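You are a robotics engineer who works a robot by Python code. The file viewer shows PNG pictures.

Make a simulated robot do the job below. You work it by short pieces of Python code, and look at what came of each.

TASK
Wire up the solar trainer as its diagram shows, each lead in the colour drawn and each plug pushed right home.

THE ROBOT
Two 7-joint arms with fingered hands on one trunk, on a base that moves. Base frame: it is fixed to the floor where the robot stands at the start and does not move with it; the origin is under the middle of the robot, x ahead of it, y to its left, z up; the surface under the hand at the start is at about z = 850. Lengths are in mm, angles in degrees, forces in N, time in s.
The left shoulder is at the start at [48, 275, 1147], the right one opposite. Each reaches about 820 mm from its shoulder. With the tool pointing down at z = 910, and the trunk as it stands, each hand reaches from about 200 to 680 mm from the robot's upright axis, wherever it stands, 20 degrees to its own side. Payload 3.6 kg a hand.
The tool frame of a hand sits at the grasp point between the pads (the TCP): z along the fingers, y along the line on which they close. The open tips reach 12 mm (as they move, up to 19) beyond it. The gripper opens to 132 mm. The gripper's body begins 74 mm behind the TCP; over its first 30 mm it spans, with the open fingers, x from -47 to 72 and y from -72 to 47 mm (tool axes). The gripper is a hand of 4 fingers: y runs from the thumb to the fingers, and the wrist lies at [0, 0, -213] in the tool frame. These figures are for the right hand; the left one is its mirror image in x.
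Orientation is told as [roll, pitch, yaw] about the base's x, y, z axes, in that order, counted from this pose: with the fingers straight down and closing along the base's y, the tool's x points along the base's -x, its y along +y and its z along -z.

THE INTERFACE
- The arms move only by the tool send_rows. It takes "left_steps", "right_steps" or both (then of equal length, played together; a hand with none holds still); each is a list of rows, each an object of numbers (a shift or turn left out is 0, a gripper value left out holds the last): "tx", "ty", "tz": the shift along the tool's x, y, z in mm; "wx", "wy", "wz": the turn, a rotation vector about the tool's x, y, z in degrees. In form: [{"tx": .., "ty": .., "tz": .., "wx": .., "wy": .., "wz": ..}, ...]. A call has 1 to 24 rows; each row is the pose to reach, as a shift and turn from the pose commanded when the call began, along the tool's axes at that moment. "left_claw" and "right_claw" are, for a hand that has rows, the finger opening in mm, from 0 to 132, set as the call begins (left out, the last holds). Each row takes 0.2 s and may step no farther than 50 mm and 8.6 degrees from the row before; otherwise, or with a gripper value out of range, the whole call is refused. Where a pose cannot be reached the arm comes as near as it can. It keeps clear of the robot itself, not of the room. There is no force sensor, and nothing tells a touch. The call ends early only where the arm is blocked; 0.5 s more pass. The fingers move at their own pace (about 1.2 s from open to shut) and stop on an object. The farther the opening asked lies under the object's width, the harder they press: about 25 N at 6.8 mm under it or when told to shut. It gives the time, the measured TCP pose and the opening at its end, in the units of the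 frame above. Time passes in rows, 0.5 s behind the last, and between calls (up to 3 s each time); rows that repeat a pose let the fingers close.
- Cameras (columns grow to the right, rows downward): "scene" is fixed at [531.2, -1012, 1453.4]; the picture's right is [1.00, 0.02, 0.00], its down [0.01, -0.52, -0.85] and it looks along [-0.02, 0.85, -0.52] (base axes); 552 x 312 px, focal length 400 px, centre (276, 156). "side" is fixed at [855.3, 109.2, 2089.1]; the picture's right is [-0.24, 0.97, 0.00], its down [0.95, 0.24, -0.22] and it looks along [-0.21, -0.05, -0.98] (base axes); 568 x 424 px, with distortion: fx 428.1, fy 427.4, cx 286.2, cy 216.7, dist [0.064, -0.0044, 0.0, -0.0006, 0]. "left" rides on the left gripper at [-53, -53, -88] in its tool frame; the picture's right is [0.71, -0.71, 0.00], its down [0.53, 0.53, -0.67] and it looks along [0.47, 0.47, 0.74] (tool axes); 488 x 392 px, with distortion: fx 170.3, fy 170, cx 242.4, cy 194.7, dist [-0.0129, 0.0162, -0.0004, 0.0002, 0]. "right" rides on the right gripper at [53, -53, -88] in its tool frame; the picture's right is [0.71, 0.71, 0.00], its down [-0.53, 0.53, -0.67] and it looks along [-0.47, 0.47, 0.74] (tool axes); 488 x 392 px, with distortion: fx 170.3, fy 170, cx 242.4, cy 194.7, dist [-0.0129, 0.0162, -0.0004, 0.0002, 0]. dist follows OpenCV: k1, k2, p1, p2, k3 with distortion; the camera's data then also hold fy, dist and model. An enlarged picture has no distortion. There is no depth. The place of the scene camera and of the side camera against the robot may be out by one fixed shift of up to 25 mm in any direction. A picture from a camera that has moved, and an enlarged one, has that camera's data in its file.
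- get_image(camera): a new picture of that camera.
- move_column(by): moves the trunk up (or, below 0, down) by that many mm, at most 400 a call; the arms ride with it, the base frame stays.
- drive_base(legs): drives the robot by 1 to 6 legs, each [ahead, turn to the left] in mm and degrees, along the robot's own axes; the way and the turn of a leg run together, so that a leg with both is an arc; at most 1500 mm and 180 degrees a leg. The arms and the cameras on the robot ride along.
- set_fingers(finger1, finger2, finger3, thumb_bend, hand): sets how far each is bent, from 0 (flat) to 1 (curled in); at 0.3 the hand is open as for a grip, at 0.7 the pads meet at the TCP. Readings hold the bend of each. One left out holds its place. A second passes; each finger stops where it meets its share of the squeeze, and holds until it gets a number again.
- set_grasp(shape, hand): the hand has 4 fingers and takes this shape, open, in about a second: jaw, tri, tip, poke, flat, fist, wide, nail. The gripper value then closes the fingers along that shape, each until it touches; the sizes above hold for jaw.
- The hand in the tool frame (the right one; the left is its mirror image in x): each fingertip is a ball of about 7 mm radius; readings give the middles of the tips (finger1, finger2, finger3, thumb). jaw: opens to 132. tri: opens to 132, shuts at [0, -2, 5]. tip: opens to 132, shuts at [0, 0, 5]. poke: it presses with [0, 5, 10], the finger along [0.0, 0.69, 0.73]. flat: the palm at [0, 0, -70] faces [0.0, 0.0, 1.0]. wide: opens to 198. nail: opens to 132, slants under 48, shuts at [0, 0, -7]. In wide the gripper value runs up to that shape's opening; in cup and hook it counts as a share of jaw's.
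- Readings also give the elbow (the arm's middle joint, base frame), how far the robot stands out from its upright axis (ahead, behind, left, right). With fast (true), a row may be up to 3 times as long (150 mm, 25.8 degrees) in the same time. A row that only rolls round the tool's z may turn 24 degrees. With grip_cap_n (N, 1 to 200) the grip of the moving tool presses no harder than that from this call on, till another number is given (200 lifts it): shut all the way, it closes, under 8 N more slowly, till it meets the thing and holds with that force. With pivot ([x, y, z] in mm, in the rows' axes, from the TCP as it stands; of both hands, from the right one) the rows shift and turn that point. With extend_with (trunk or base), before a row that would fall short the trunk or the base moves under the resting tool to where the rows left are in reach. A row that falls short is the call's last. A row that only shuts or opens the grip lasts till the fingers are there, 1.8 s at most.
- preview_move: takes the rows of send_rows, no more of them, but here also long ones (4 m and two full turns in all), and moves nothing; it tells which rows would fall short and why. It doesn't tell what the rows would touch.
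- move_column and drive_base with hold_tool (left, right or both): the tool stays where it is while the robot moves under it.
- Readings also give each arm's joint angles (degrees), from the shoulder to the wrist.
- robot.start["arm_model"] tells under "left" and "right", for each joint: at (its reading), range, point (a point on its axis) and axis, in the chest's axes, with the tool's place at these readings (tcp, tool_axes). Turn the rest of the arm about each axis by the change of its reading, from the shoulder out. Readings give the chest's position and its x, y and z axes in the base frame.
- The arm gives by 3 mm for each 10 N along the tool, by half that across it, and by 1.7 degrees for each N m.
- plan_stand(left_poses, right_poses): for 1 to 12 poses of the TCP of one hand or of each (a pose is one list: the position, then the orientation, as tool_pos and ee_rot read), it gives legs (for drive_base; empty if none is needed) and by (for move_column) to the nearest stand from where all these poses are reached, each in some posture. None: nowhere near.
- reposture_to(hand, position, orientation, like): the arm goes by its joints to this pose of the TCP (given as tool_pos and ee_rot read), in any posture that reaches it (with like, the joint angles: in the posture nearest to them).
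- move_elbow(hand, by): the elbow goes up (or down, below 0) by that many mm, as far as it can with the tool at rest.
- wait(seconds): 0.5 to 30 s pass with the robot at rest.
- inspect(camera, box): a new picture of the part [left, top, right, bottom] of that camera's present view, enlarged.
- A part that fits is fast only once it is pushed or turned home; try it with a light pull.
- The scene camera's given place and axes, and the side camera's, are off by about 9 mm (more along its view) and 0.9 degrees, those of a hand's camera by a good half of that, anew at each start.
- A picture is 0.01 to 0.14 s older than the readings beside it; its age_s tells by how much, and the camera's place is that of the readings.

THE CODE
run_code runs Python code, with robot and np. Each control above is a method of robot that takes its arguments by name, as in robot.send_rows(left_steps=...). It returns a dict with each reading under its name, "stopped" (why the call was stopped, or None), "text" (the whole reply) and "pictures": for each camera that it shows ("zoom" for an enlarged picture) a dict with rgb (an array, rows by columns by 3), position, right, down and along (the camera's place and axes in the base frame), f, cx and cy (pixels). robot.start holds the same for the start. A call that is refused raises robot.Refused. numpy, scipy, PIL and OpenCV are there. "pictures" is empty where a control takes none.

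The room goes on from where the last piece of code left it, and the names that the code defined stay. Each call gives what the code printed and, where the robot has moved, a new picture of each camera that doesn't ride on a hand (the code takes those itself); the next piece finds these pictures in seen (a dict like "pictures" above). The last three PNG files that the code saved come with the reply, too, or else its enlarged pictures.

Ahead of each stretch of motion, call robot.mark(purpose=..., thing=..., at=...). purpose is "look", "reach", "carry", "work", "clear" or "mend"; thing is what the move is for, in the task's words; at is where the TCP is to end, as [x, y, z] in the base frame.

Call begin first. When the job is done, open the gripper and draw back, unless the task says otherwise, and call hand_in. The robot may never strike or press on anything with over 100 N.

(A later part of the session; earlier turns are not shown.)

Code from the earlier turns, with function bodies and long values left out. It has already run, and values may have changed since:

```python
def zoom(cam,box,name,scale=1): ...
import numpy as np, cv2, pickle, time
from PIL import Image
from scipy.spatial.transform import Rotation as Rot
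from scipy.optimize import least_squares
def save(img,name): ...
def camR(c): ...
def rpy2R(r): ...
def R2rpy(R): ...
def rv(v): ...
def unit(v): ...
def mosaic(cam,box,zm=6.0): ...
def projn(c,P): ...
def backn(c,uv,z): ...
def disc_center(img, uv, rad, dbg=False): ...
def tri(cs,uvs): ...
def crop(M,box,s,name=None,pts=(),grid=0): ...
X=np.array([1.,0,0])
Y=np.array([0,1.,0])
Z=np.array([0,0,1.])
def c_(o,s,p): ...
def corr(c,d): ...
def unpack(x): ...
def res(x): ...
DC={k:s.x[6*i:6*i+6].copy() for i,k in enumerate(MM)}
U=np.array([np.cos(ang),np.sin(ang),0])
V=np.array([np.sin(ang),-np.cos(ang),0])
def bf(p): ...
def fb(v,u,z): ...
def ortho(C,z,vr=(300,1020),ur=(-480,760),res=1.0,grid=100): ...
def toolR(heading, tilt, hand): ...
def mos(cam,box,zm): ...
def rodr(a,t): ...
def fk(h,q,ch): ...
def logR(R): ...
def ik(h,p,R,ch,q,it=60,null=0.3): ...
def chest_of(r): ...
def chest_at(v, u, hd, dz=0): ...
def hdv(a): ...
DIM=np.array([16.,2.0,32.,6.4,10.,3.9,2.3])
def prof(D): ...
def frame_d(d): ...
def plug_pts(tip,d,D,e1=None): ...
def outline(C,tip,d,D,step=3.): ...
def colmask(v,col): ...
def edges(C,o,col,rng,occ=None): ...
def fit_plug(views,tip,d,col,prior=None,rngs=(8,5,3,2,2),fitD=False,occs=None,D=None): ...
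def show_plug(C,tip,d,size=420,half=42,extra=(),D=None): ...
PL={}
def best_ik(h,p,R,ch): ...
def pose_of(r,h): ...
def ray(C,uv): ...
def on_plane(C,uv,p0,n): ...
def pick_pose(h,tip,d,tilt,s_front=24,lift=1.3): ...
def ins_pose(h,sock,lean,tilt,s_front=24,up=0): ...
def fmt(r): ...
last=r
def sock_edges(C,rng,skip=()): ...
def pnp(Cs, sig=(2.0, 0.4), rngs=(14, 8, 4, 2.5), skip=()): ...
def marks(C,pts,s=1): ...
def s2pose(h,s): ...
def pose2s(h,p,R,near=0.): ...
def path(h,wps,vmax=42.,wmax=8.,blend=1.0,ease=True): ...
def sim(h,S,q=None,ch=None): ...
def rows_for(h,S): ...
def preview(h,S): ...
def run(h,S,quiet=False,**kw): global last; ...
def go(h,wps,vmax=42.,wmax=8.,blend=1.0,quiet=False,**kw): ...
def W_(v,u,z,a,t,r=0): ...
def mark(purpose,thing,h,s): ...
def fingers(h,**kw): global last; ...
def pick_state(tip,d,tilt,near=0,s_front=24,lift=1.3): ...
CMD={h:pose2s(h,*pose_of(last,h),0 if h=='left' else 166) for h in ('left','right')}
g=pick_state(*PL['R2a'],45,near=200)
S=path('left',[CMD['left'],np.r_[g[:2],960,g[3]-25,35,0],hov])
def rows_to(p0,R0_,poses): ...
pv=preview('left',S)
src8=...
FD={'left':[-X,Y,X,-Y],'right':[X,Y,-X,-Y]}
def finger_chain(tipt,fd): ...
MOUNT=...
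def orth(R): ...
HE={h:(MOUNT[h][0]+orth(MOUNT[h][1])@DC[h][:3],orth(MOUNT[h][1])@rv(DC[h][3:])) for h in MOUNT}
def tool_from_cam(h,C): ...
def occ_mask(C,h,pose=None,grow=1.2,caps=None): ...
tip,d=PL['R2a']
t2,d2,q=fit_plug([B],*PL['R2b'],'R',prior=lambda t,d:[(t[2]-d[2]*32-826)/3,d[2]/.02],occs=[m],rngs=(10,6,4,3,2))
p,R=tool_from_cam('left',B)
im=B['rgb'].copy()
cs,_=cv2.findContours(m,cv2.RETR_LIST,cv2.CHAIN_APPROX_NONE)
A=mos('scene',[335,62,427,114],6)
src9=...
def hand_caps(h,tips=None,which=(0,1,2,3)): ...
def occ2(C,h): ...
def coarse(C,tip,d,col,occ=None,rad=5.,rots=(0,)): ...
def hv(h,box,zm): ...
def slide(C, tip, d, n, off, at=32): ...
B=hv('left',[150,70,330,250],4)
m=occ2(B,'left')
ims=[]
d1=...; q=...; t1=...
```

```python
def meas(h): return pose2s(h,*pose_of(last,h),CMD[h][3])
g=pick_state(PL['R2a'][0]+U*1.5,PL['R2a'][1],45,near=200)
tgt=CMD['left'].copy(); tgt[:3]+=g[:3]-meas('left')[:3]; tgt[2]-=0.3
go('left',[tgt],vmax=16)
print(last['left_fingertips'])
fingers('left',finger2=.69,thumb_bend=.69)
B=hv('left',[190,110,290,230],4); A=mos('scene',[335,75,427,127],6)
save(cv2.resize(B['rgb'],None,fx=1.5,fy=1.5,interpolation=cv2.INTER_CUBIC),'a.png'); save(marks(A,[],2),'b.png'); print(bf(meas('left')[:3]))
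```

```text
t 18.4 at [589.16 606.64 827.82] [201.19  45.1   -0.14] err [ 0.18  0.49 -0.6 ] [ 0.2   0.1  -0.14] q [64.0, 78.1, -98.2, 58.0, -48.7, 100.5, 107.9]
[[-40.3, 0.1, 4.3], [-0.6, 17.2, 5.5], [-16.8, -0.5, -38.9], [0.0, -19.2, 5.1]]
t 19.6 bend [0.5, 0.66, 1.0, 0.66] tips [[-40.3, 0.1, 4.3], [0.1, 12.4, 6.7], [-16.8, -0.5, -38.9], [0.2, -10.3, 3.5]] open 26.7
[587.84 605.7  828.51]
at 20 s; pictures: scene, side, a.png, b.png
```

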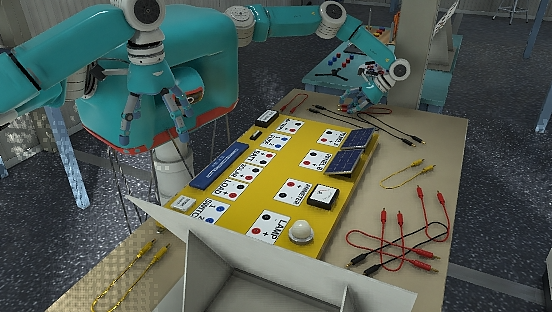

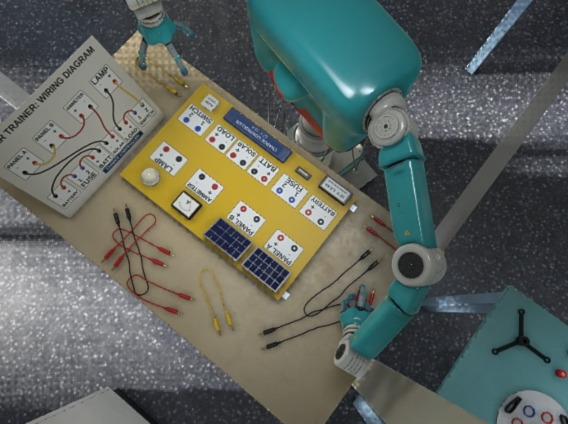

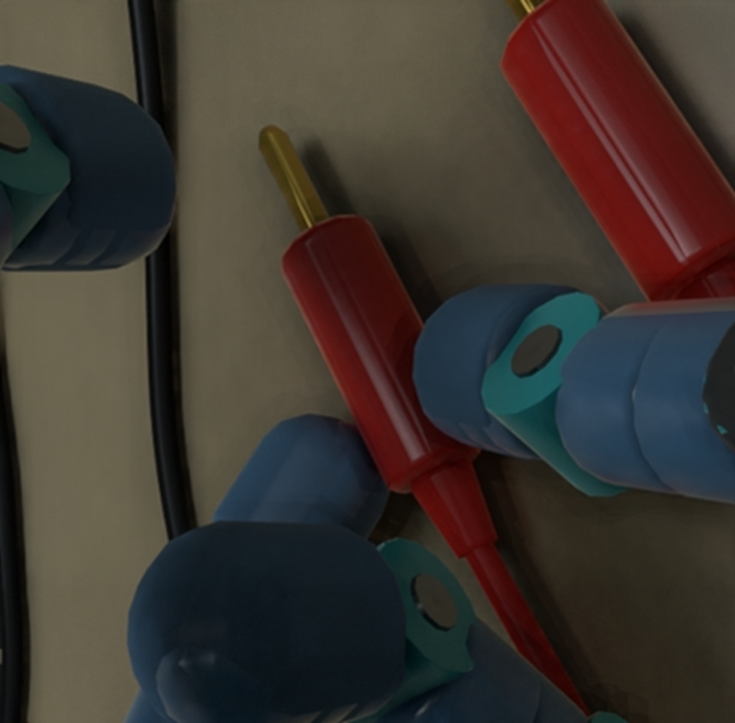

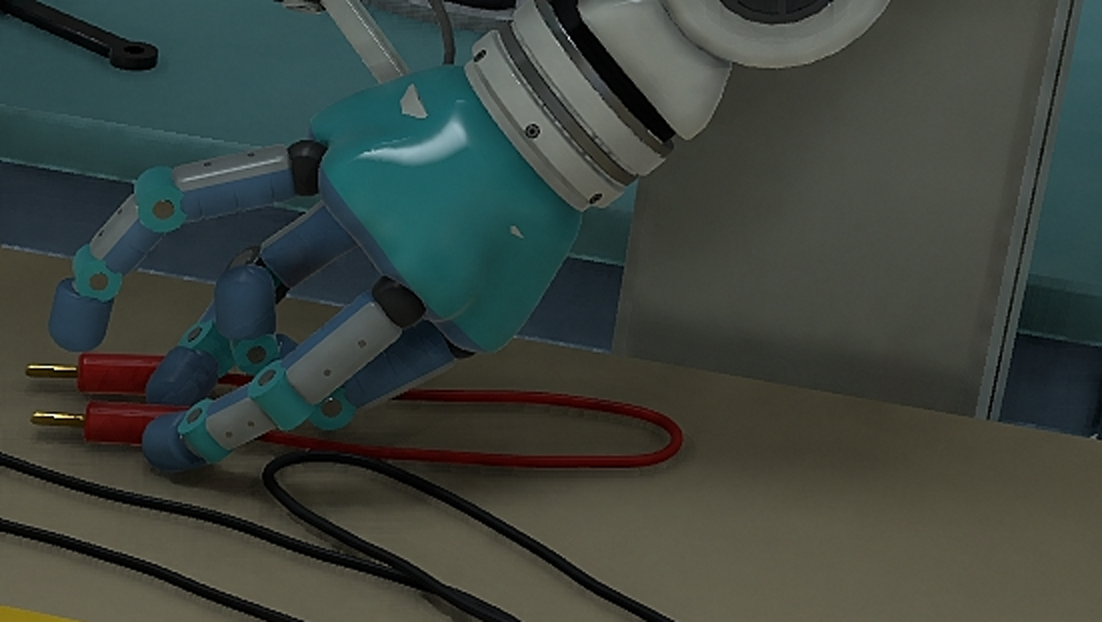

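```python
def held(h,col,alpha=None,s_front=None,zm=6,extra=(),show=True,g=None):
    box=[196,112,277,224] if h=='left' else [208,112,289,224]
    B=hv(h,box,zm); p,R=pose_of(last,h); tips=np.array(last[h+'_fingertips']); c=(tips[1]+tips[3])/2; m=occ2(B,h)
    if g is None:
        a=np.radians(alpha); dt=FD[h][0]*np.cos(a)+Z*np.sin(a); g=(c+dt*(16+s_front),dt)
    t0,d0=coarse(B,p+R@g[0],R@g[1],col,m,rots=(-8,-4,0,4,8))
    cw=p+R@c
    def pr(t,d):
        e=(cw-t)-d*((cw-t)@d); return np.r_[(R[:,1]@e)/.7,e/2.,(d@R[:,1])/.15]
    t1,d1,q=fit_plug([B]+list(extra),t0,d0,col,prior=pr,occs=[m]+[None]*len(extra),rngs=(6,4,3,2,2))
    tt,dt=R.T@(t1-p),R.T@d1; e=(tt-c)-dt*((tt-c)@dt)
    print('held: tip',tt,'alpha %.1f side %.1f s_front %.1f'%(np.degrees(np.arctan2(dt[2],dt@FD[h][0])),np.degrees(np.arcsin(dt[1])),(tt-c)@dt-16),'off',e,q)
    if show: save(np.hstack([show_plug(C,t1,d1,size=480,half=38) for C in [B]+list(extra)]),'a.png')
    return tt,dt
G=held('left','R',45,24,extra=[A])
mark('carry','red lead','left',W_(480,175,874,0,-38))
go('left',[CMD['left']+[0,0,25,0,0,0]],vmax=14)
A=mos('scene',[335,75,427,127],6)
G=held('left','R',g=G,extra=[A]); save(marks(A,[],2),'b.png'); print(last['left_fingertips'])
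```

```text
held: tip [-26.04  -5.63  36.44] alpha 45.2 side -5.0 s_front 25.1 off [ 2.69 -3.1   2.29] [(0.46, 0.57, 0.49), (0.9, 0.69, 0.0)]
t 20.9 at [588.51 606.67 851.7 ] [201.19  44.9   -0.14] err [-0.48  0.52 -1.71] [ 0.2  -0.1  -0.14] q [66.4, 80.9, -97.6, 61.0, -49.1, 102.4, 109.7]
held: tip [-27.97   0.26  37.66] alpha 40.0 side -1.4 s_front 26.8 off [4.53 1.48 5.45] [(0.74, 0.49, 0.71), (0.05, 0.13, 0.0)]
[[-40.3, 0.1, 4.3], [0.2, 11.3, 5.8], [-16.8, -0.5, -38.9], [0.3, -11.6, 3.6]]
at 21 s; pictures: scene, side, a.png, b.png
```

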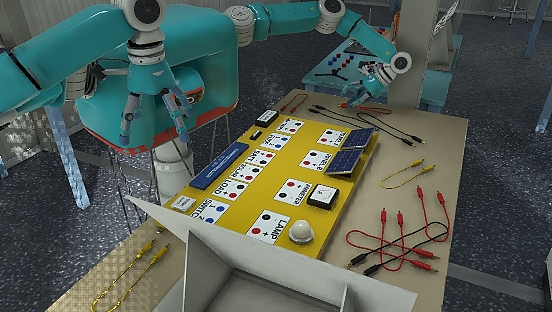

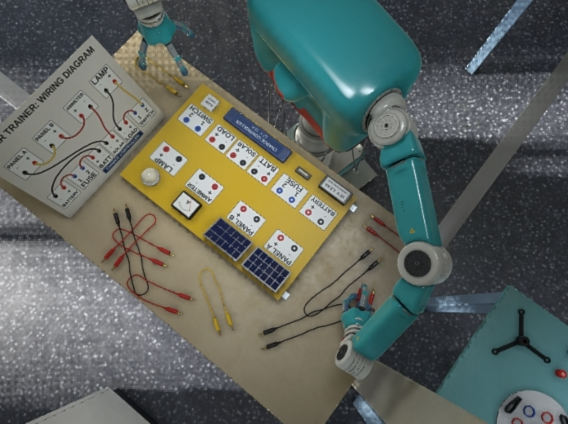

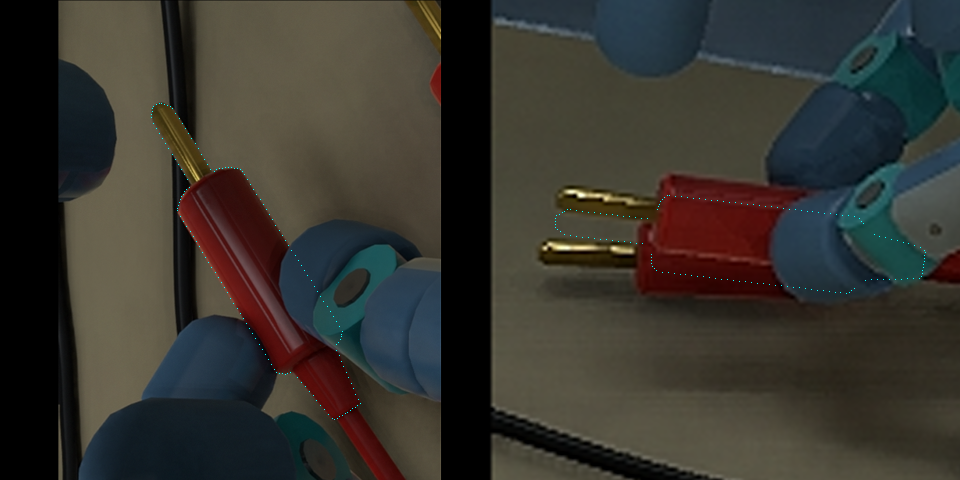

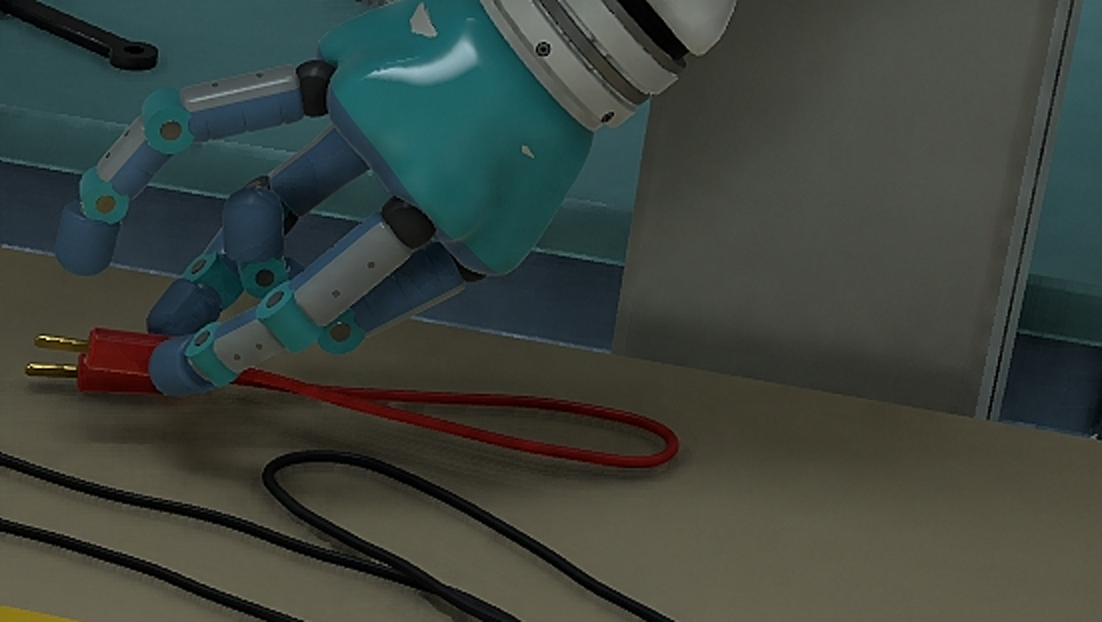

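```python
G=held('left','R',42,25,show=False)
p,R=pose_of(last,'left'); B=hv('left',[196,112,277,224],6)
t1,d1=p+R@G[0],R@G[1]
save(np.hstack([show_plug(C,t1,d1,size=600,half=38,extra=[p+R@np.array(t) for t in last['left_fingertips']]) for C in (B,A)]),'a.png')
for w in (0,):
    tt,dd,q,D=fit_plug([B],t1,d1,'R',prior=lambda t,d:np.r_[(t-t1)/.1,(d-d1)/.01],fitD=True,occs=[occ2(B,'left')],rngs=(3,2)); print(D,q)
```

```text
held: tip [-27.99   0.24  37.58] alpha 40.1 side -1.4 s_front 26.8 off [4.47 1.44 5.38] [(0.75, 0.54, 0.68)]
[15.99  2.03 31.91  5.97 10.    3.9   2.5 ] [(0.76, 0.56, 0.74)]
at 21 s; pictures: a.png
```

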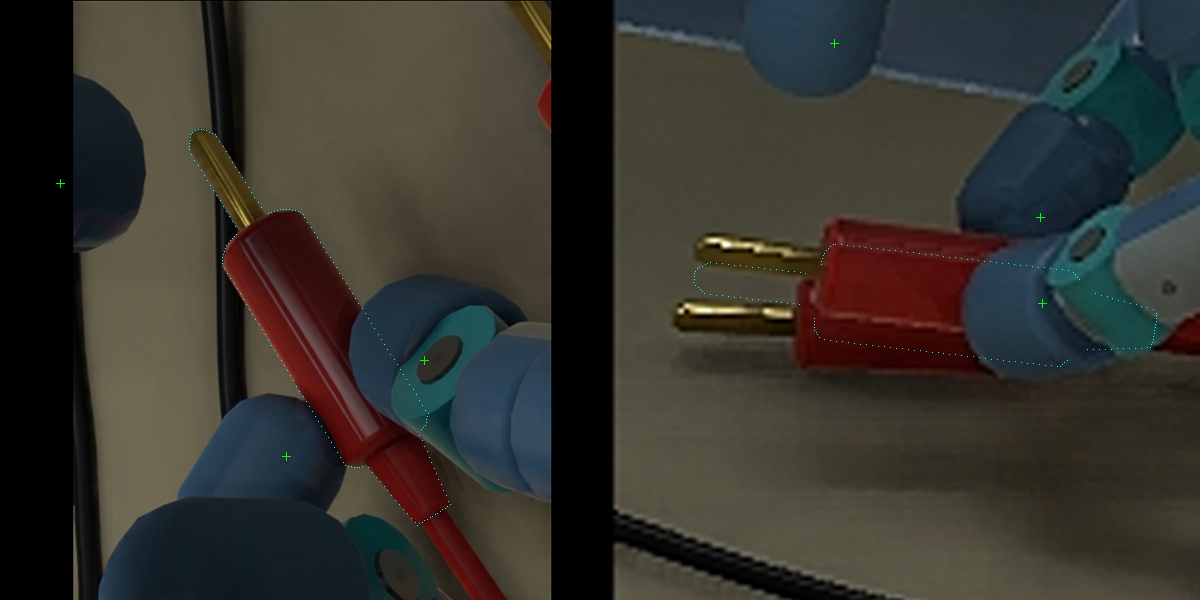

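```python
def uncrop(C,tip,d,xy,size,half):
    c=projn(C,tip-d*26); sc=C['f']/((tip-d*26-C['position'])@camR(C)[:,2]); s=size/(2*half*sc); return c+(np.array(xy)-size/2)/s
ua=projn(B,t1); ub=uncrop(A,t1,d1,(696-600,246),600,38)
P=tri([B,A],[ua,ub]); print('tip tri',R.T@(P-p),projn(A,P)-ub,projn(B,P)-ua)
ua=projn(B,t1-d1*16); ub=uncrop(A,t1,d1,(823-600,261),600,38)
P2=tri([B,A],[ua,ub]); print('front tri',R.T@(P2-p),np.linalg.norm(P-P2))
mA=np.zeros(A['rgb'].shape[:2],np.uint8)
for P_ in plug_pts(*PL['R2b'],DIM): cv2.fillConvexPoly(mA,cv2.convexHull(projn(A,P_).astype(np.int32)),1)
for P_ in plug_pts(P,d1,DIM*[1,1.3,1,1.1,1,1,1]): cv2.fillConvexPoly(mA,cv2.convexHull(projn(A,P_).astype(np.int32)),0)
t2,d2,q=fit_plug([B,A],P,d1,'R',occs=[occ2(B,'left'),mA],rngs=(3,3,2,2)); tt,dt=R.T@(t2-p),R.T@d2; print(tt,dt,q)
tips=np.array(last['left_fingertips']); c=(tips[1]+tips[3])/2; print('off',(tt-c)-dt*((tt-c)@dt),(tt-c)@dt-16)
save(np.hstack([show_plug(C,t2,d2,size=600,half=38,extra=[p+R@np.array(t) for t in last['left_fingertips']]) for C in (B,A)]),'a.png')
Bw=hv('left',[130,110,350,330],3)
hubs=[]
for i,sd in ((0,-Y),(1,-X),(2,-Y),(3,-X)):
    ch_=finger_chain(tips[i],FD['left'][i]); hubs+=[p+R@(ch_[1]+sd*7.7),p+R@(ch_[2]+sd*7.1)]
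save(marks(Bw,hubs,1.5),'b.png')
```

```text
tip tri [-29.48  -1.26  34.91] [1.46 0.97] [-4.23 -8.01]
front tri [-17.36  -0.93  24.57] 15.936705305219
[-29.89  -1.22  35.22] [-0.78 -0.03  0.63] [(0.47, 0.27, 0.74), (0.95, 0.53, 0.0)]
off [2.98 0.33 3.69] 26.642292105012444
at 21 s; pictures: a.png, b.png
```

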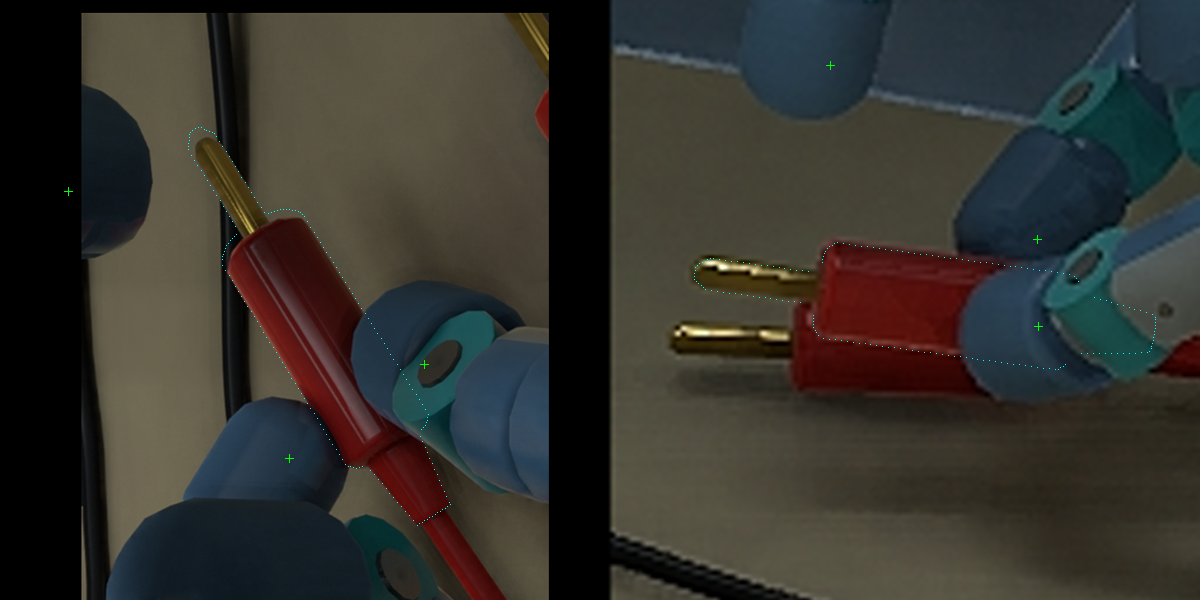

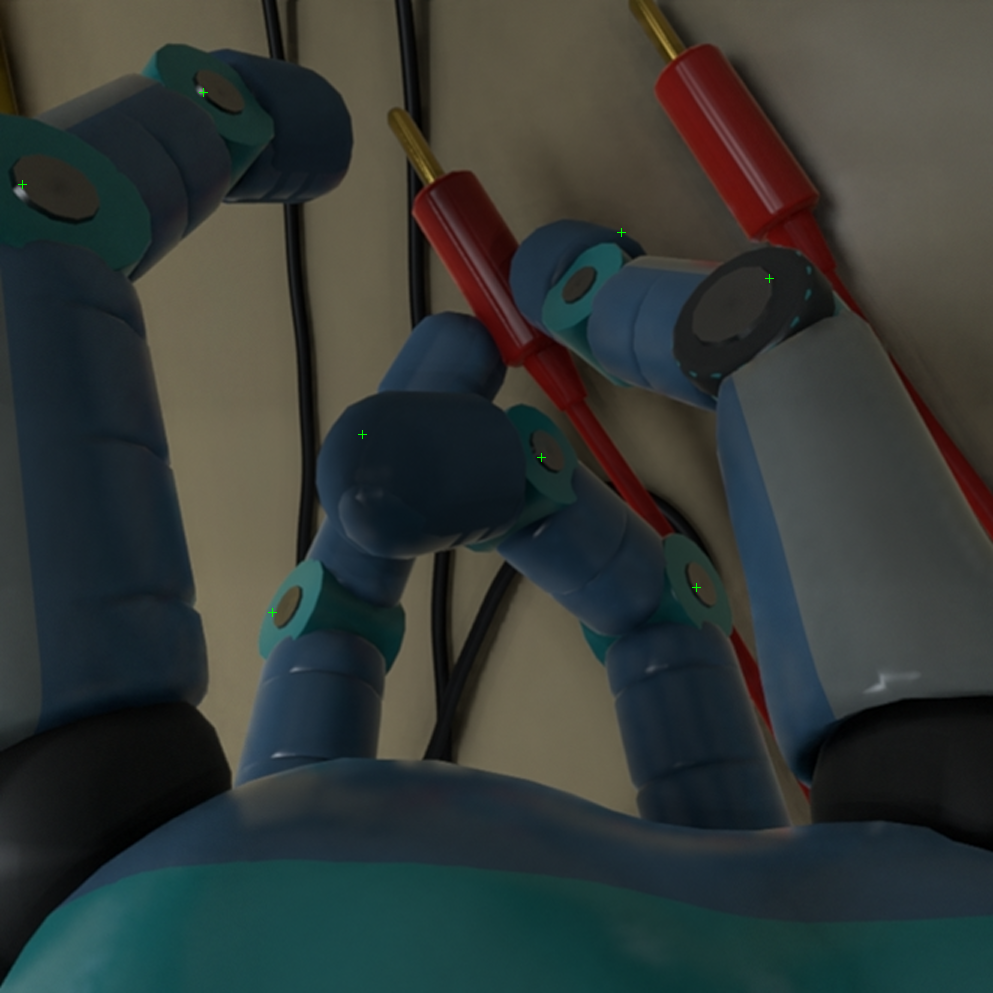

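```python
fingers('left',finger1=.665)
A=mos('scene',[335,75,427,127],6)
G=held('left','R',48,26,show=False); p,R=pose_of(last,'left'); B=hv('left',[196,112,277,224],6)
save(np.hstack([show_plug(C,p+R@G[0],R@G[1],size=600,half=38,extra=[p+R@np.array(t) for t in last['left_fingertips']]) for C in (B,A)]),'a.png')
```

```text
t 22.3 bend [0.64, 0.7, 1.0, 0.69] tips [[-16.1, 0.0, 6.1], [-0.2, 7.9, 5.8], [-16.8, -0.5, -38.9], [0.3, -7.3, 5.2]] open 3.4
held: tip [-23.28   3.12  52.81] alpha 63.8 side 3.0 s_front 36.8 off [-0.03  0.02 -0.02] [(0.12, 0.02, 0.0)]
at 22 s; pictures: scene, side, a.png
```

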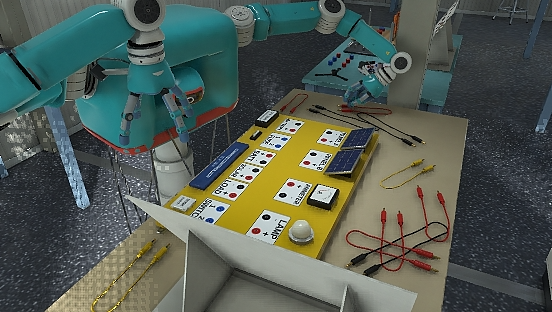

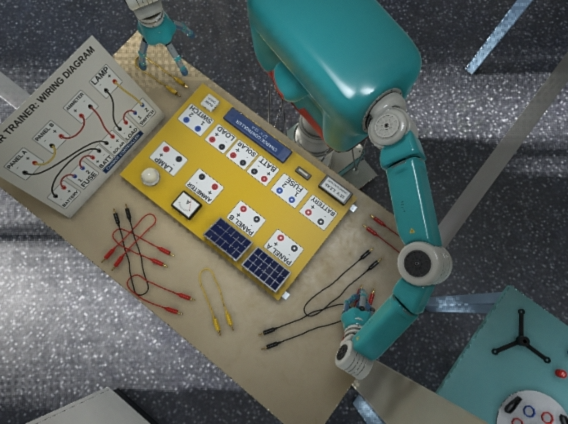

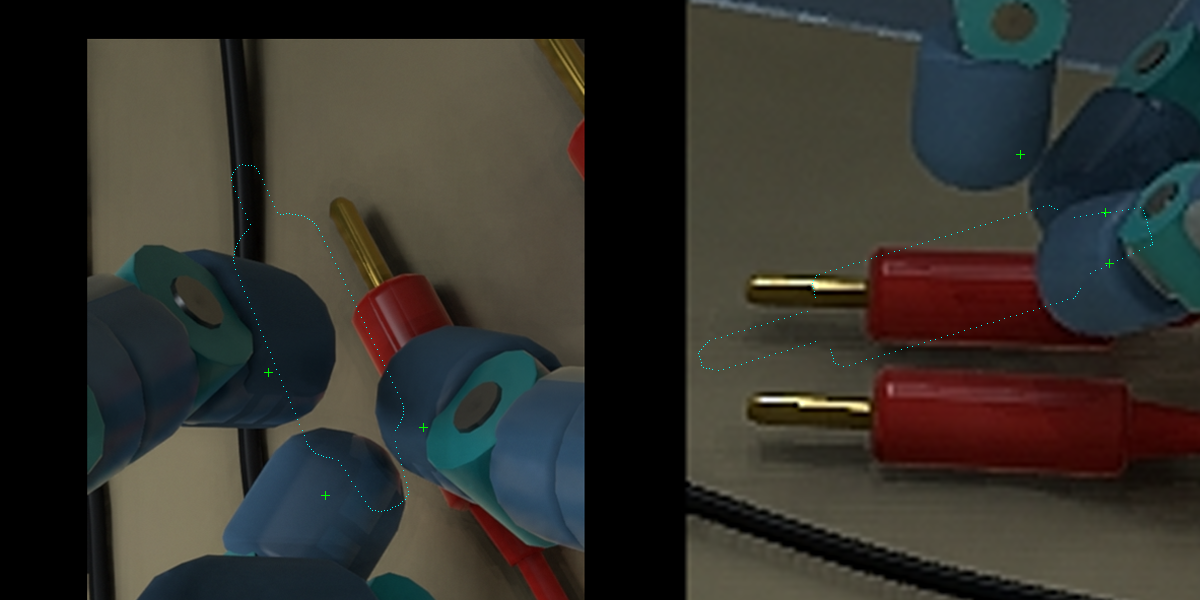

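```python
mark('mend','red lead','left',g)
fingers('left',finger1=.55,finger2=.635,thumb_bend=.635)
def lying(h,col,tip,d,z=826.,box=None,zm=4,extra=(),rad=8.,show=True):
    C0=dict(robot.get_image(camera=h)['pictures'][h]); c=projn(C0,tip-d*26)
    B=hv(h,[c[0]-61,c[1]-70,c[0]+61,c[1]+70],zm); m=occ2(B,h)
    t0,d0=coarse(B,tip,d,col,m,rad=rad,rots=(-9,-6,-3,0,3,6,9)); t0=slide(B,t0,d0,Z,z)
    t1,d1,q=fit_plug([B]+list(extra),t0,d0,col,prior=lambda t,d_:[(t[2]-d_[2]*32-z)/.3,(d_[2]-d[2])/.01],occs=[m]+[None]*len(extra),rngs=(6,4,3,2))
    print('lying: moved',bf(t1-tip),'heading %.1f (was %.1f)'%(np.degrees(np.arctan2(d1@U,d1@V)),np.degrees(np.arctan2(d@U,d@V))),q)
    if show: save(np.hstack([show_plug(C,t1,d1,size=420,half=48) for C in [B]+list(extra)]),'a.png')
    return t1,d1
P1=lying('left','R',*PL['R2a']); print(bf(meas('left')[:3]))
```

```text
t 23.3 bend [0.55, 0.63, 1.0, 0.63] tips [[-31.3, -0.7, 5.1], [0.0, 18.1, 4.9], [-16.8, -0.5, -38.9], [-0.5, -17.7, 4.9]] open 21.1
lying: moved [-0.67  4.05 -0.02] heading -162.6 (was -159.0) [(0.87, 0.56, 0.6)]
[588.49 606.23 851.6 ]
at 23 s; pictures: scene, side, a.png
```

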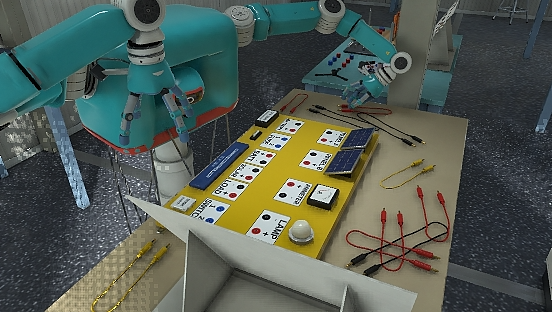

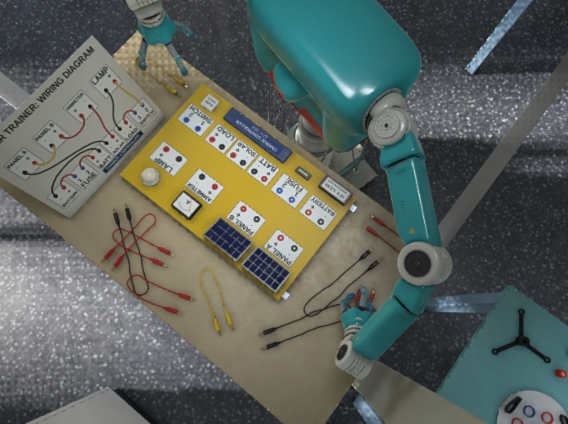

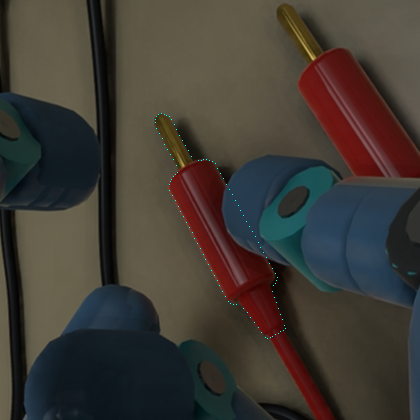

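```python
g=pick_state(*P1,45,near=200,s_front=23)
tgt=g.copy(); tgt[:2]+=(CMD['left']-meas('left'))[:2]; tgt[2]=826.0
go('left',[tgt],vmax=14,grip_cap_n=6)
print(last['left_fingertips'])
fingers('left',finger2=.69,thumb_bend=.69); print(bf(meas('left')[:3]))
G=held('left','R',45,23)
```

```text
t 24.5 at [586.69 606.81 827.53] [197.42  45.3   -0.21] err [-0.15  0.79  1.53] [ 0.03  0.3  -0.21] q [65.1, 77.0, -100.0, 58.3, -50.0, 100.4, 105.6]
[[-31.6, -0.6, 4.4], [0.0, 18.1, 4.9], [-16.8, -0.5, -38.9], [-0.3, -18.4, 5.3]]
t 25.4 bend [0.55, 0.65, 1.0, 0.65] tips [[-31.6, -0.6, 4.4], [0.8, 16.4, 4.4], [-16.8, -0.5, -38.9], [0.6, -16.6, 6.4]] open 20.8
[586.81 607.75 827.53]
held: tip [-27.08   1.26  34.26] alpha 46.0 side 0.4 s_front 24.1 off [0.04 1.06 0.03] [(0.51, 0.77, 0.41)]
at 25 s; pictures: scene, side, a.png
```

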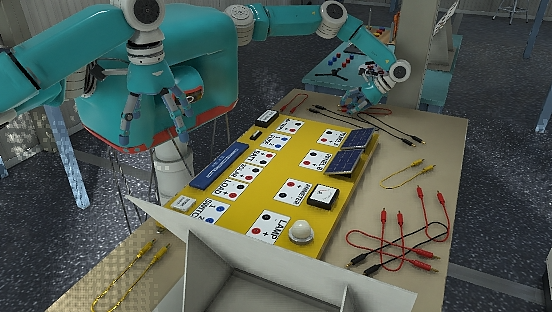

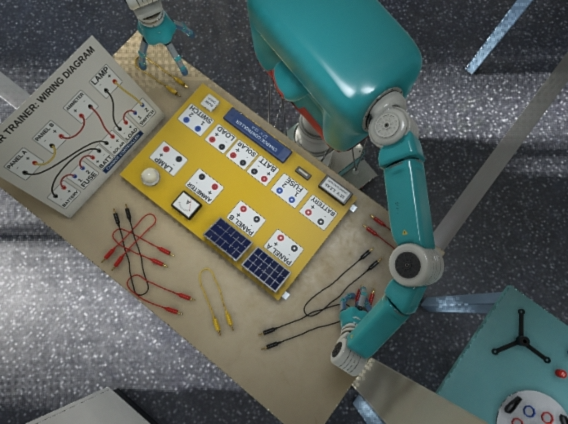

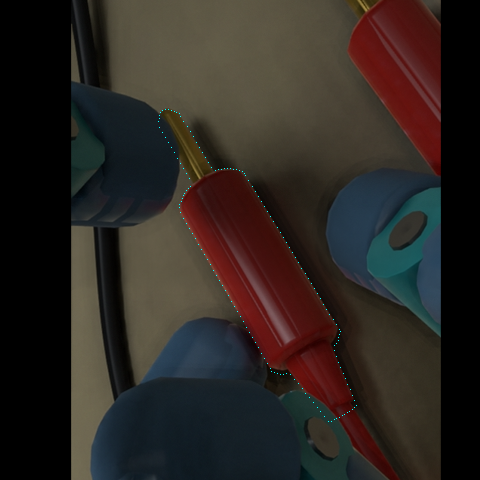

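```python
s1=CMD['left']+[0,0,1.5,0,0,0]
r=run('left',[s1]*3); print(last['left_fingertips'],last['left_bend'])
B=hv('left',[196,112,277,224],6); save(B['rgb'],'a.png')
```

```text
t 26.1 at [586.87 607.88 827.62] [197.54  45.2   -0.49] err [0.03 1.87 0.12] [ 0.15  0.2  -0.49] q [65.2, 77.1, -100.0, 58.3, -50.3, 100.5, 105.7]
[[-31.6, -0.6, 4.4], [0.8, 16.4, 4.4], [-16.8, -0.5, -38.9], [0.6, -16.6, 6.4]] [0.55, 0.65, 1.0, 0.65]
at 26 s; pictures: scene, side, a.png
```

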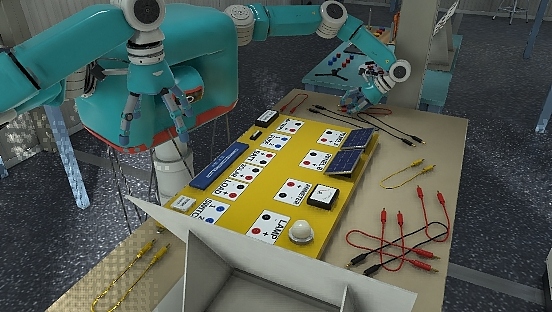

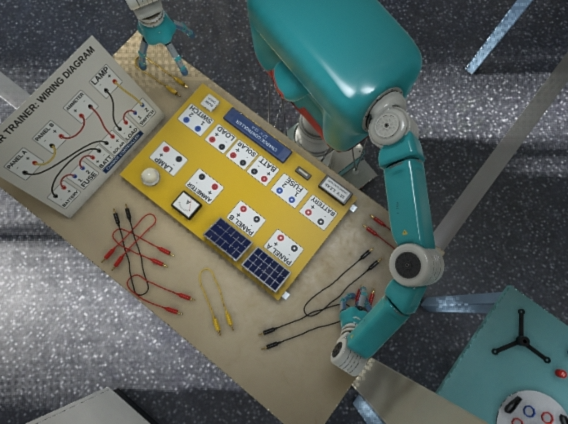

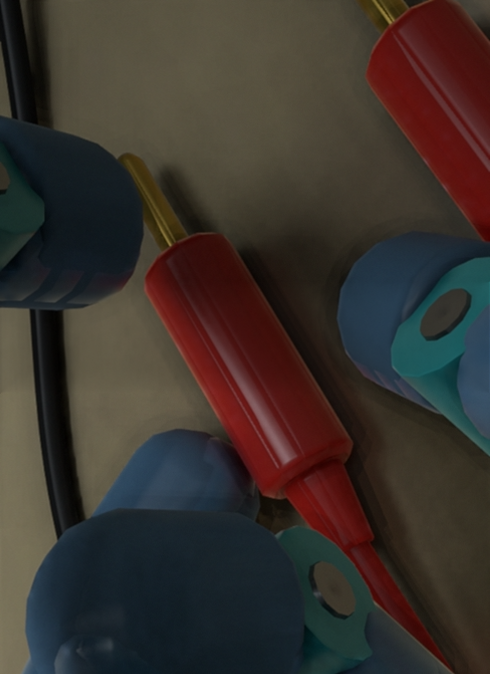

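```python
r=run('left',[CMD['left']+[0,0,0.8,0,0,0]],grip_cap_n=8)
fingers('left',finger2=.69,thumb_bend=.69); print(bf(meas('left')[:3]))
G=held('left','R',45,23)
```

```text
t 26.4 at [586.87 607.88 827.72] [197.61  45.2   -0.42] err [ 0.04  1.86 -0.58] [ 0.22  0.2  -0.42] q [65.2, 77.2, -100.0, 58.4, -50.3, 100.5, 105.7]
t 27.6 bend [0.55, 0.66, 1.0, 0.69] tips [[-31.6, -0.6, 4.4], [-0.1, 13.1, 7.5], [-16.8, -0.5, -38.9], [0.7, -7.8, 4.8]] open 17.6
[585.98 607.9  828.93]
held: tip [-25.56  -3.44  37.03] alpha 44.5 side -7.6 s_front 24.5 off [ 2.79 -0.74  2.7 ] [(0.8, 0.65, 0.45)]
at 28 s; pictures: scene, side, a.png
```

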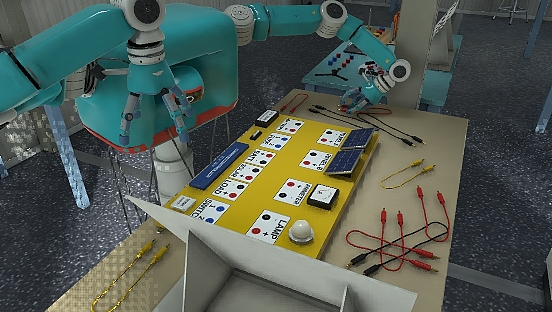

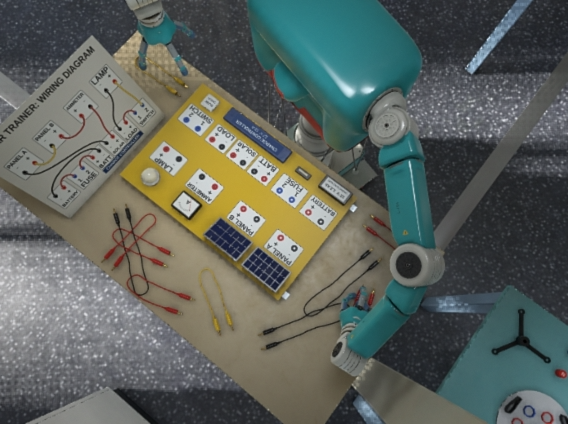

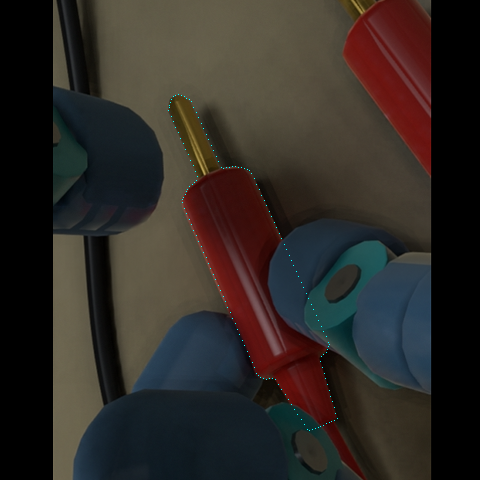

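```python
Bw=hv('left',[170,130,330,290],4); p,R=pose_of(last,'left')
save(cv2.resize(Bw['rgb'],None,fx=1.6,fy=1.6,interpolation=cv2.INTER_CUBIC),'a.png')
A=mos('scene',[335,75,427,127],6); save(cv2.resize(A['rgb'][90:270,:300],None,fx=4,fy=4,interpolation=cv2.INTER_CUBIC),'b.png')
A2=mos('side',[320,270,400,330],6); save(cv2.resize(A2['rgb'],None,fx=1.6,fy=1.6,interpolation=cv2.INTER_CUBIC),'c.png')
print(last['text'])
```

```text
clock: 27.6
left_tool_pos: [787.2, 314.7, 832.8]
left_ee_rot: [-0.3, -45.3, 173.6]
left_opening: 17.6
left_shape: fingers
left_bend: [0.55, 0.66, 1.0, 0.69]
left_fingertips: [[-31.6, -0.6, 4.4], [-0.1, 13.1, 7.5], [-16.8, -0.5, -38.9], [0.7, -7.8, 4.8]]
left_joint angles: [65.2, 77.3, -99.9, 58.6, -50.1, 100.5, 105.7]
left_elbow: [698.8, 376.4, 1129.5]
right_tool_pos: [312.9, -326.8, 1100.2]
right_ee_rot: [0.0, 0.2, -38.4]
right_opening: 131.9
right_shape: jaw
right_bend: [0.3, 0.3, 0.3, 0.3]
right_fingertips: [[72.5, -0.3, 5.3], [-0.2, 72.4, 5.0], [-72.6, 0.4, 5.0], [-0.5, -73.4, 4.4]]
right_joint angles: [84.1, 69.0, -42.6, 122.7, -65.1, 110.0, 168.4]
right_elbow: [93.9, -477.0, 1205.7]
trunk travel left (down, up): [-400.0, 276.0]
robot x, y, heading: [196.2, 79.9, -38.2]
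stands out: [505.0, 260.0, 681.0, 570.0]
chest position: [204.4, 70.7, 1125.7]
chest axes: [[0.7842, -0.6193, -0.0374], [0.6198, 0.7848, 0.0001], [0.0293, -0.0233, 0.9993]]
at 28 s; pictures: a.png, b.png, c.png
```

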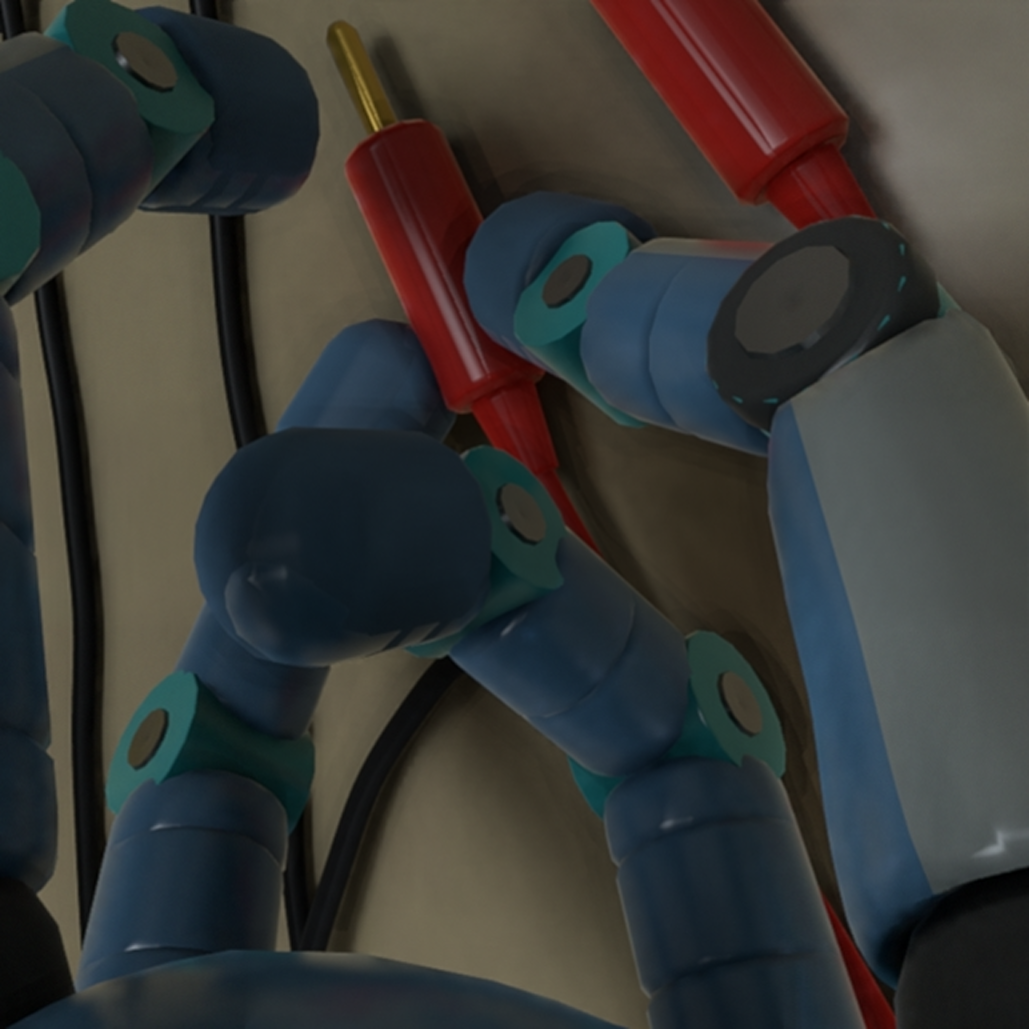

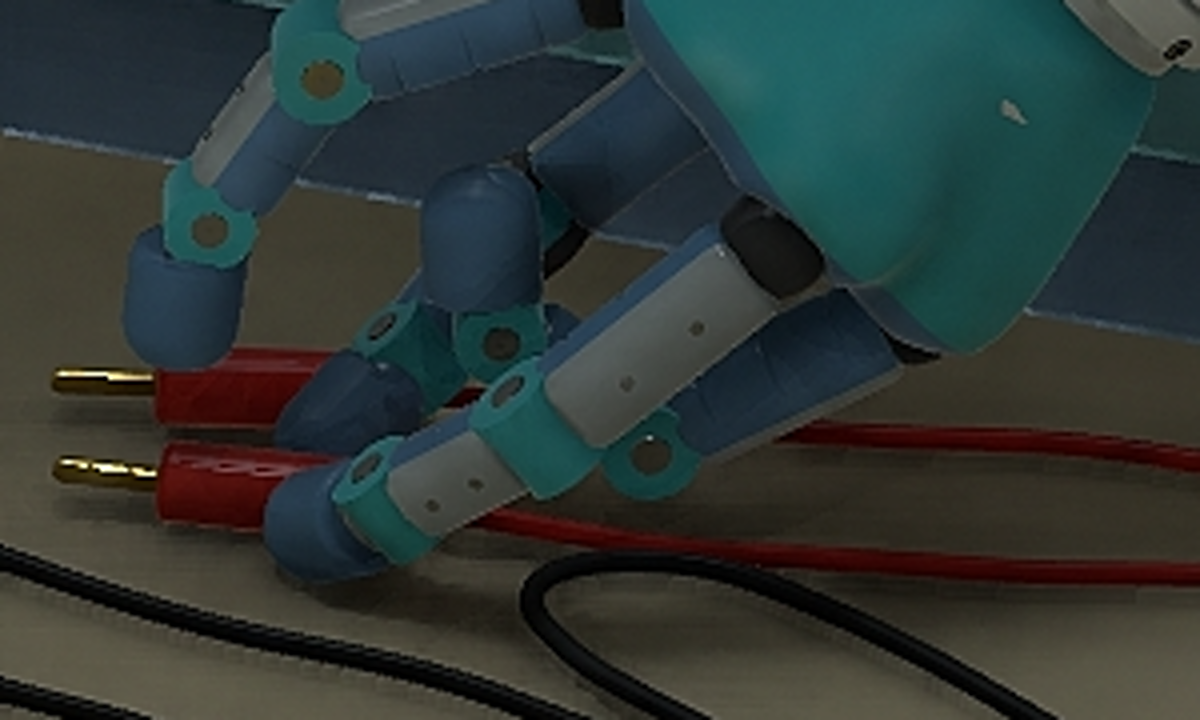

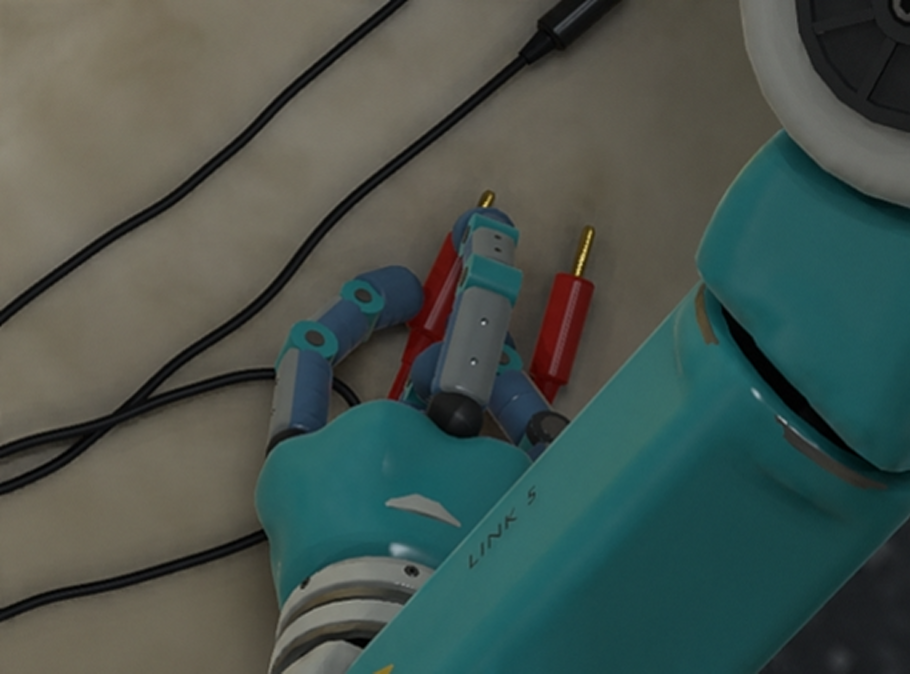

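```python
def hubp(C,uv,n,w): P=on_plane(C,np.array(uv),p-R[:,n]*w,R[:,n]); return R.T@(P-p)
for nm,uv,n,w in [('th DIP',(567,280),0,7.1),('th PIP',(793,299),0,7.7),('th PIP9',(793,299),0,9.5),('f2 PIP',(148,738),0,7.7),('f3 DIP',(521,512),1,7.1),('f3 PIP',(741,703),1,7.7),('f1 DIP',(146,60),1,7.1)]:
    print('hand',nm,hubp(Bw,np.array(uv)/1.6,n,w))
sc=lambda uv:np.array(uv)/4+[0,90]
for nm,uv,n,w in [('f1 PIP',(322,79),1,-7.7),('f1 DIP',(209,230),1,-7.1),('f3 DIP',(501,343),1,-7.1),('f3 PIP',(651,453),1,-7.7)]:
    print('scene',nm,hubp(A,sc(uv),n,w))
for nm,a,b in [('f2 DIP',(367,466),(363,296)),('f2 PIP',(508,391),(314,339))]:
    P=tri([A,A2],[sc(a),np.array(b)/1.6]); print('tri',nm,R.T@(P-p),projn(A,P)-sc(a))
P=tri([A,Bw],[sc((381,327)),np.array((567,280))/1.6]); print('tri th DIP',R.T@(P-p),projn(A,P)-sc((381,327)))
P=tri([A,A2],[sc((54,468)),np.array((489,192))/1.6]); print('tri pin',R.T@(P-p),bf(P))
```

```text
hand th DIP [ -7.1  -19.12 -11.91]
hand th PIP [ -7.7  -36.96 -32.54]
hand th PIP9 [ -9.5  -37.57 -34.89]
hand f2 PIP [ -7.7   34.61 -33.08]
hand f3 DIP [ -0.64  -7.1  -26.67]
hand f3 PIP [ 27.96  -7.7  -31.94]
hand f1 DIP [-43.   -7.1  -6.2]
scene f1 PIP [-51.66   7.7  -35.11]
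scene f1 DIP [-43.91   7.1   -7.56]
scene f3 DIP [ -1.95   7.1  -27.79]
scene f3 PIP [ 26.03   7.7  -33.14]
tri f2 DIP [-7.06 27.48 -6.38] [0.07 0.01]
tri f2 PIP [ -7.47  39.22 -32.34] [0.19 0.03]
tri th DIP [ -5.98 -18.2   -9.56] [0.29 0.09]
tri pin [-26.62  -0.29  36.42] [547.07 595.93 826.11]
at 28 s; pictures: none, as the robot has not moved
```

```python
run('left',[CMD['left']+[0,0,3,0,0,0],CMD['left']+[0,0,6,0,0,0]])
print(last['left_fingertips']); G=held('left','R',g=G); a=np.array(Image.open('a.png'))
last=robot.wait(seconds=1.5)
print(last['left_fingertips']); G=held('left','R',g=G); b=np.array(Image.open('a.png'))
save(np.hstack([a,b]),'a.png')
```

```text
t 28.7 at [585.37 606.32 833.23] [197.52  45.3   -0.21] err [-1.47  0.3  -1.07] [ 0.13  0.3  -0.21] q [65.6, 77.9, -99.8, 59.5, -50.2, 100.6, 106.2]
[[-31.6, -0.6, 4.4], [0.6, 12.5, 6.7], [-16.8, -0.5, -38.9], [-0.4, -10.5, 7.5]]
held: tip [-24.37  -0.24  39.06] alpha 47.1 side 0.2 s_front 24.1 off [ 2.8  -1.35  2.6 ] [(0.6, 0.58, 0.58)]
[[-31.6, -0.6, 4.4], [-0.5, 12.2, 8.6], [-16.8, -0.5, -38.9], [-0.3, -8.3, 6.1]]
held: tip [-23.92  -2.7   39.24] alpha 47.8 side -3.8 s_front 23.6 off [ 3.03 -2.04  2.56] [(0.94, 0.55, 0.6)]
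at 30 s; pictures: scene, side, a.png
```

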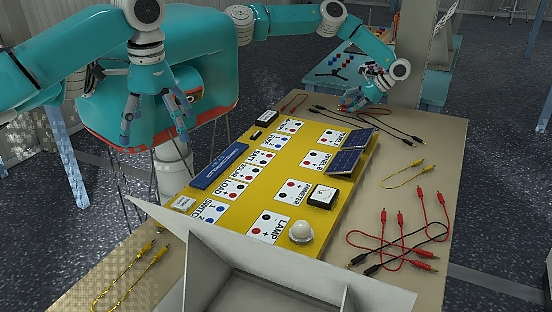

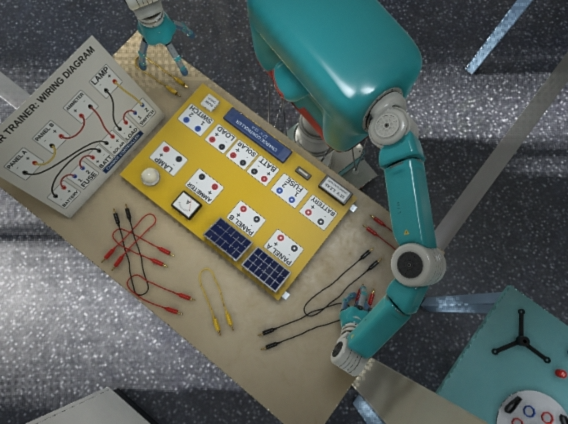

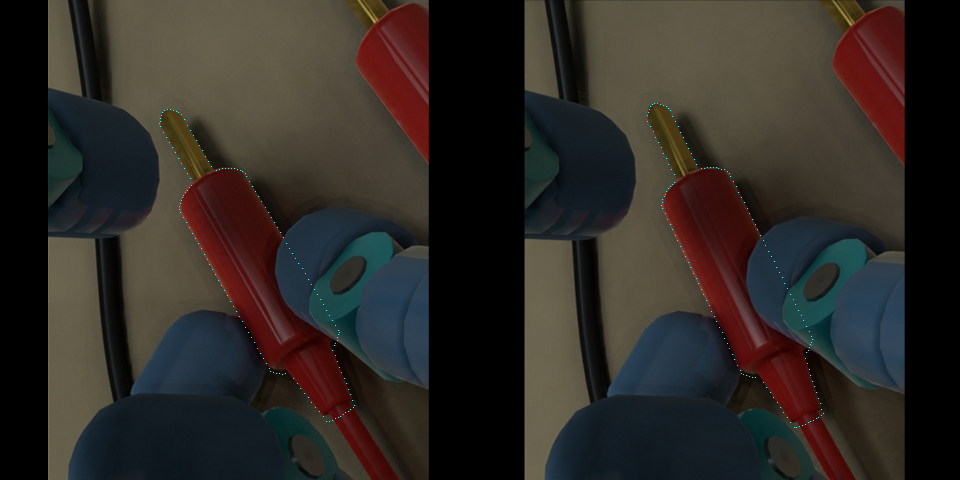

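```python
ims=[]
for i in range(4):
    last=robot.wait(seconds=0.5)
    print(last['clock'],last['left_fingertips'][1],last['left_fingertips'][3],last['left_bend']); G=held('left','R',g=G); ims.append(np.array(Image.open('a.png'))[:,60:400])
save(np.hstack(ims),'a.png')
```

```text
30.7 [-0.5, 12.2, 8.6] [-0.3, -8.3, 6.1] [0.55, 0.65, 1.0, 0.69]
held: tip [-23.93  -2.71  39.21] alpha 47.8 side -3.8 s_front 23.6 off [ 3.05 -2.03  2.59] [(0.94, 0.55, 0.57)]
31.2 [-0.5, 12.2, 8.6] [-0.3, -8.3, 6.1] [0.55, 0.65, 1.0, 0.69]
held: tip [-23.92  -2.7   39.2 ] alpha 47.9 side -3.7 s_front 23.6 off [ 2.98 -2.07  2.51] [(0.94, 0.57, 0.6)]
31.7 [-0.5, 12.2, 8.6] [-0.3, -8.3, 6.1] [0.55, 0.65, 1.0, 0.69]
held: tip [-23.93  -2.69  39.22] alpha 48.0 side -3.6 s_front 23.6 off [ 2.93 -2.12  2.45] [(0.88, 0.53, 0.59)]
32.2 [-0.5, 12.2, 8.6] [-0.3, -8.3, 6.1] [0.55, 0.65, 1.0, 0.69]
held: tip [-23.93  -2.7   39.22] alpha 47.9 side -3.7 s_front 23.6 off [ 3.   -2.06  2.53] [(0.92, 0.57, 0.6)]
at 32 s; pictures: scene, side, a.png
```

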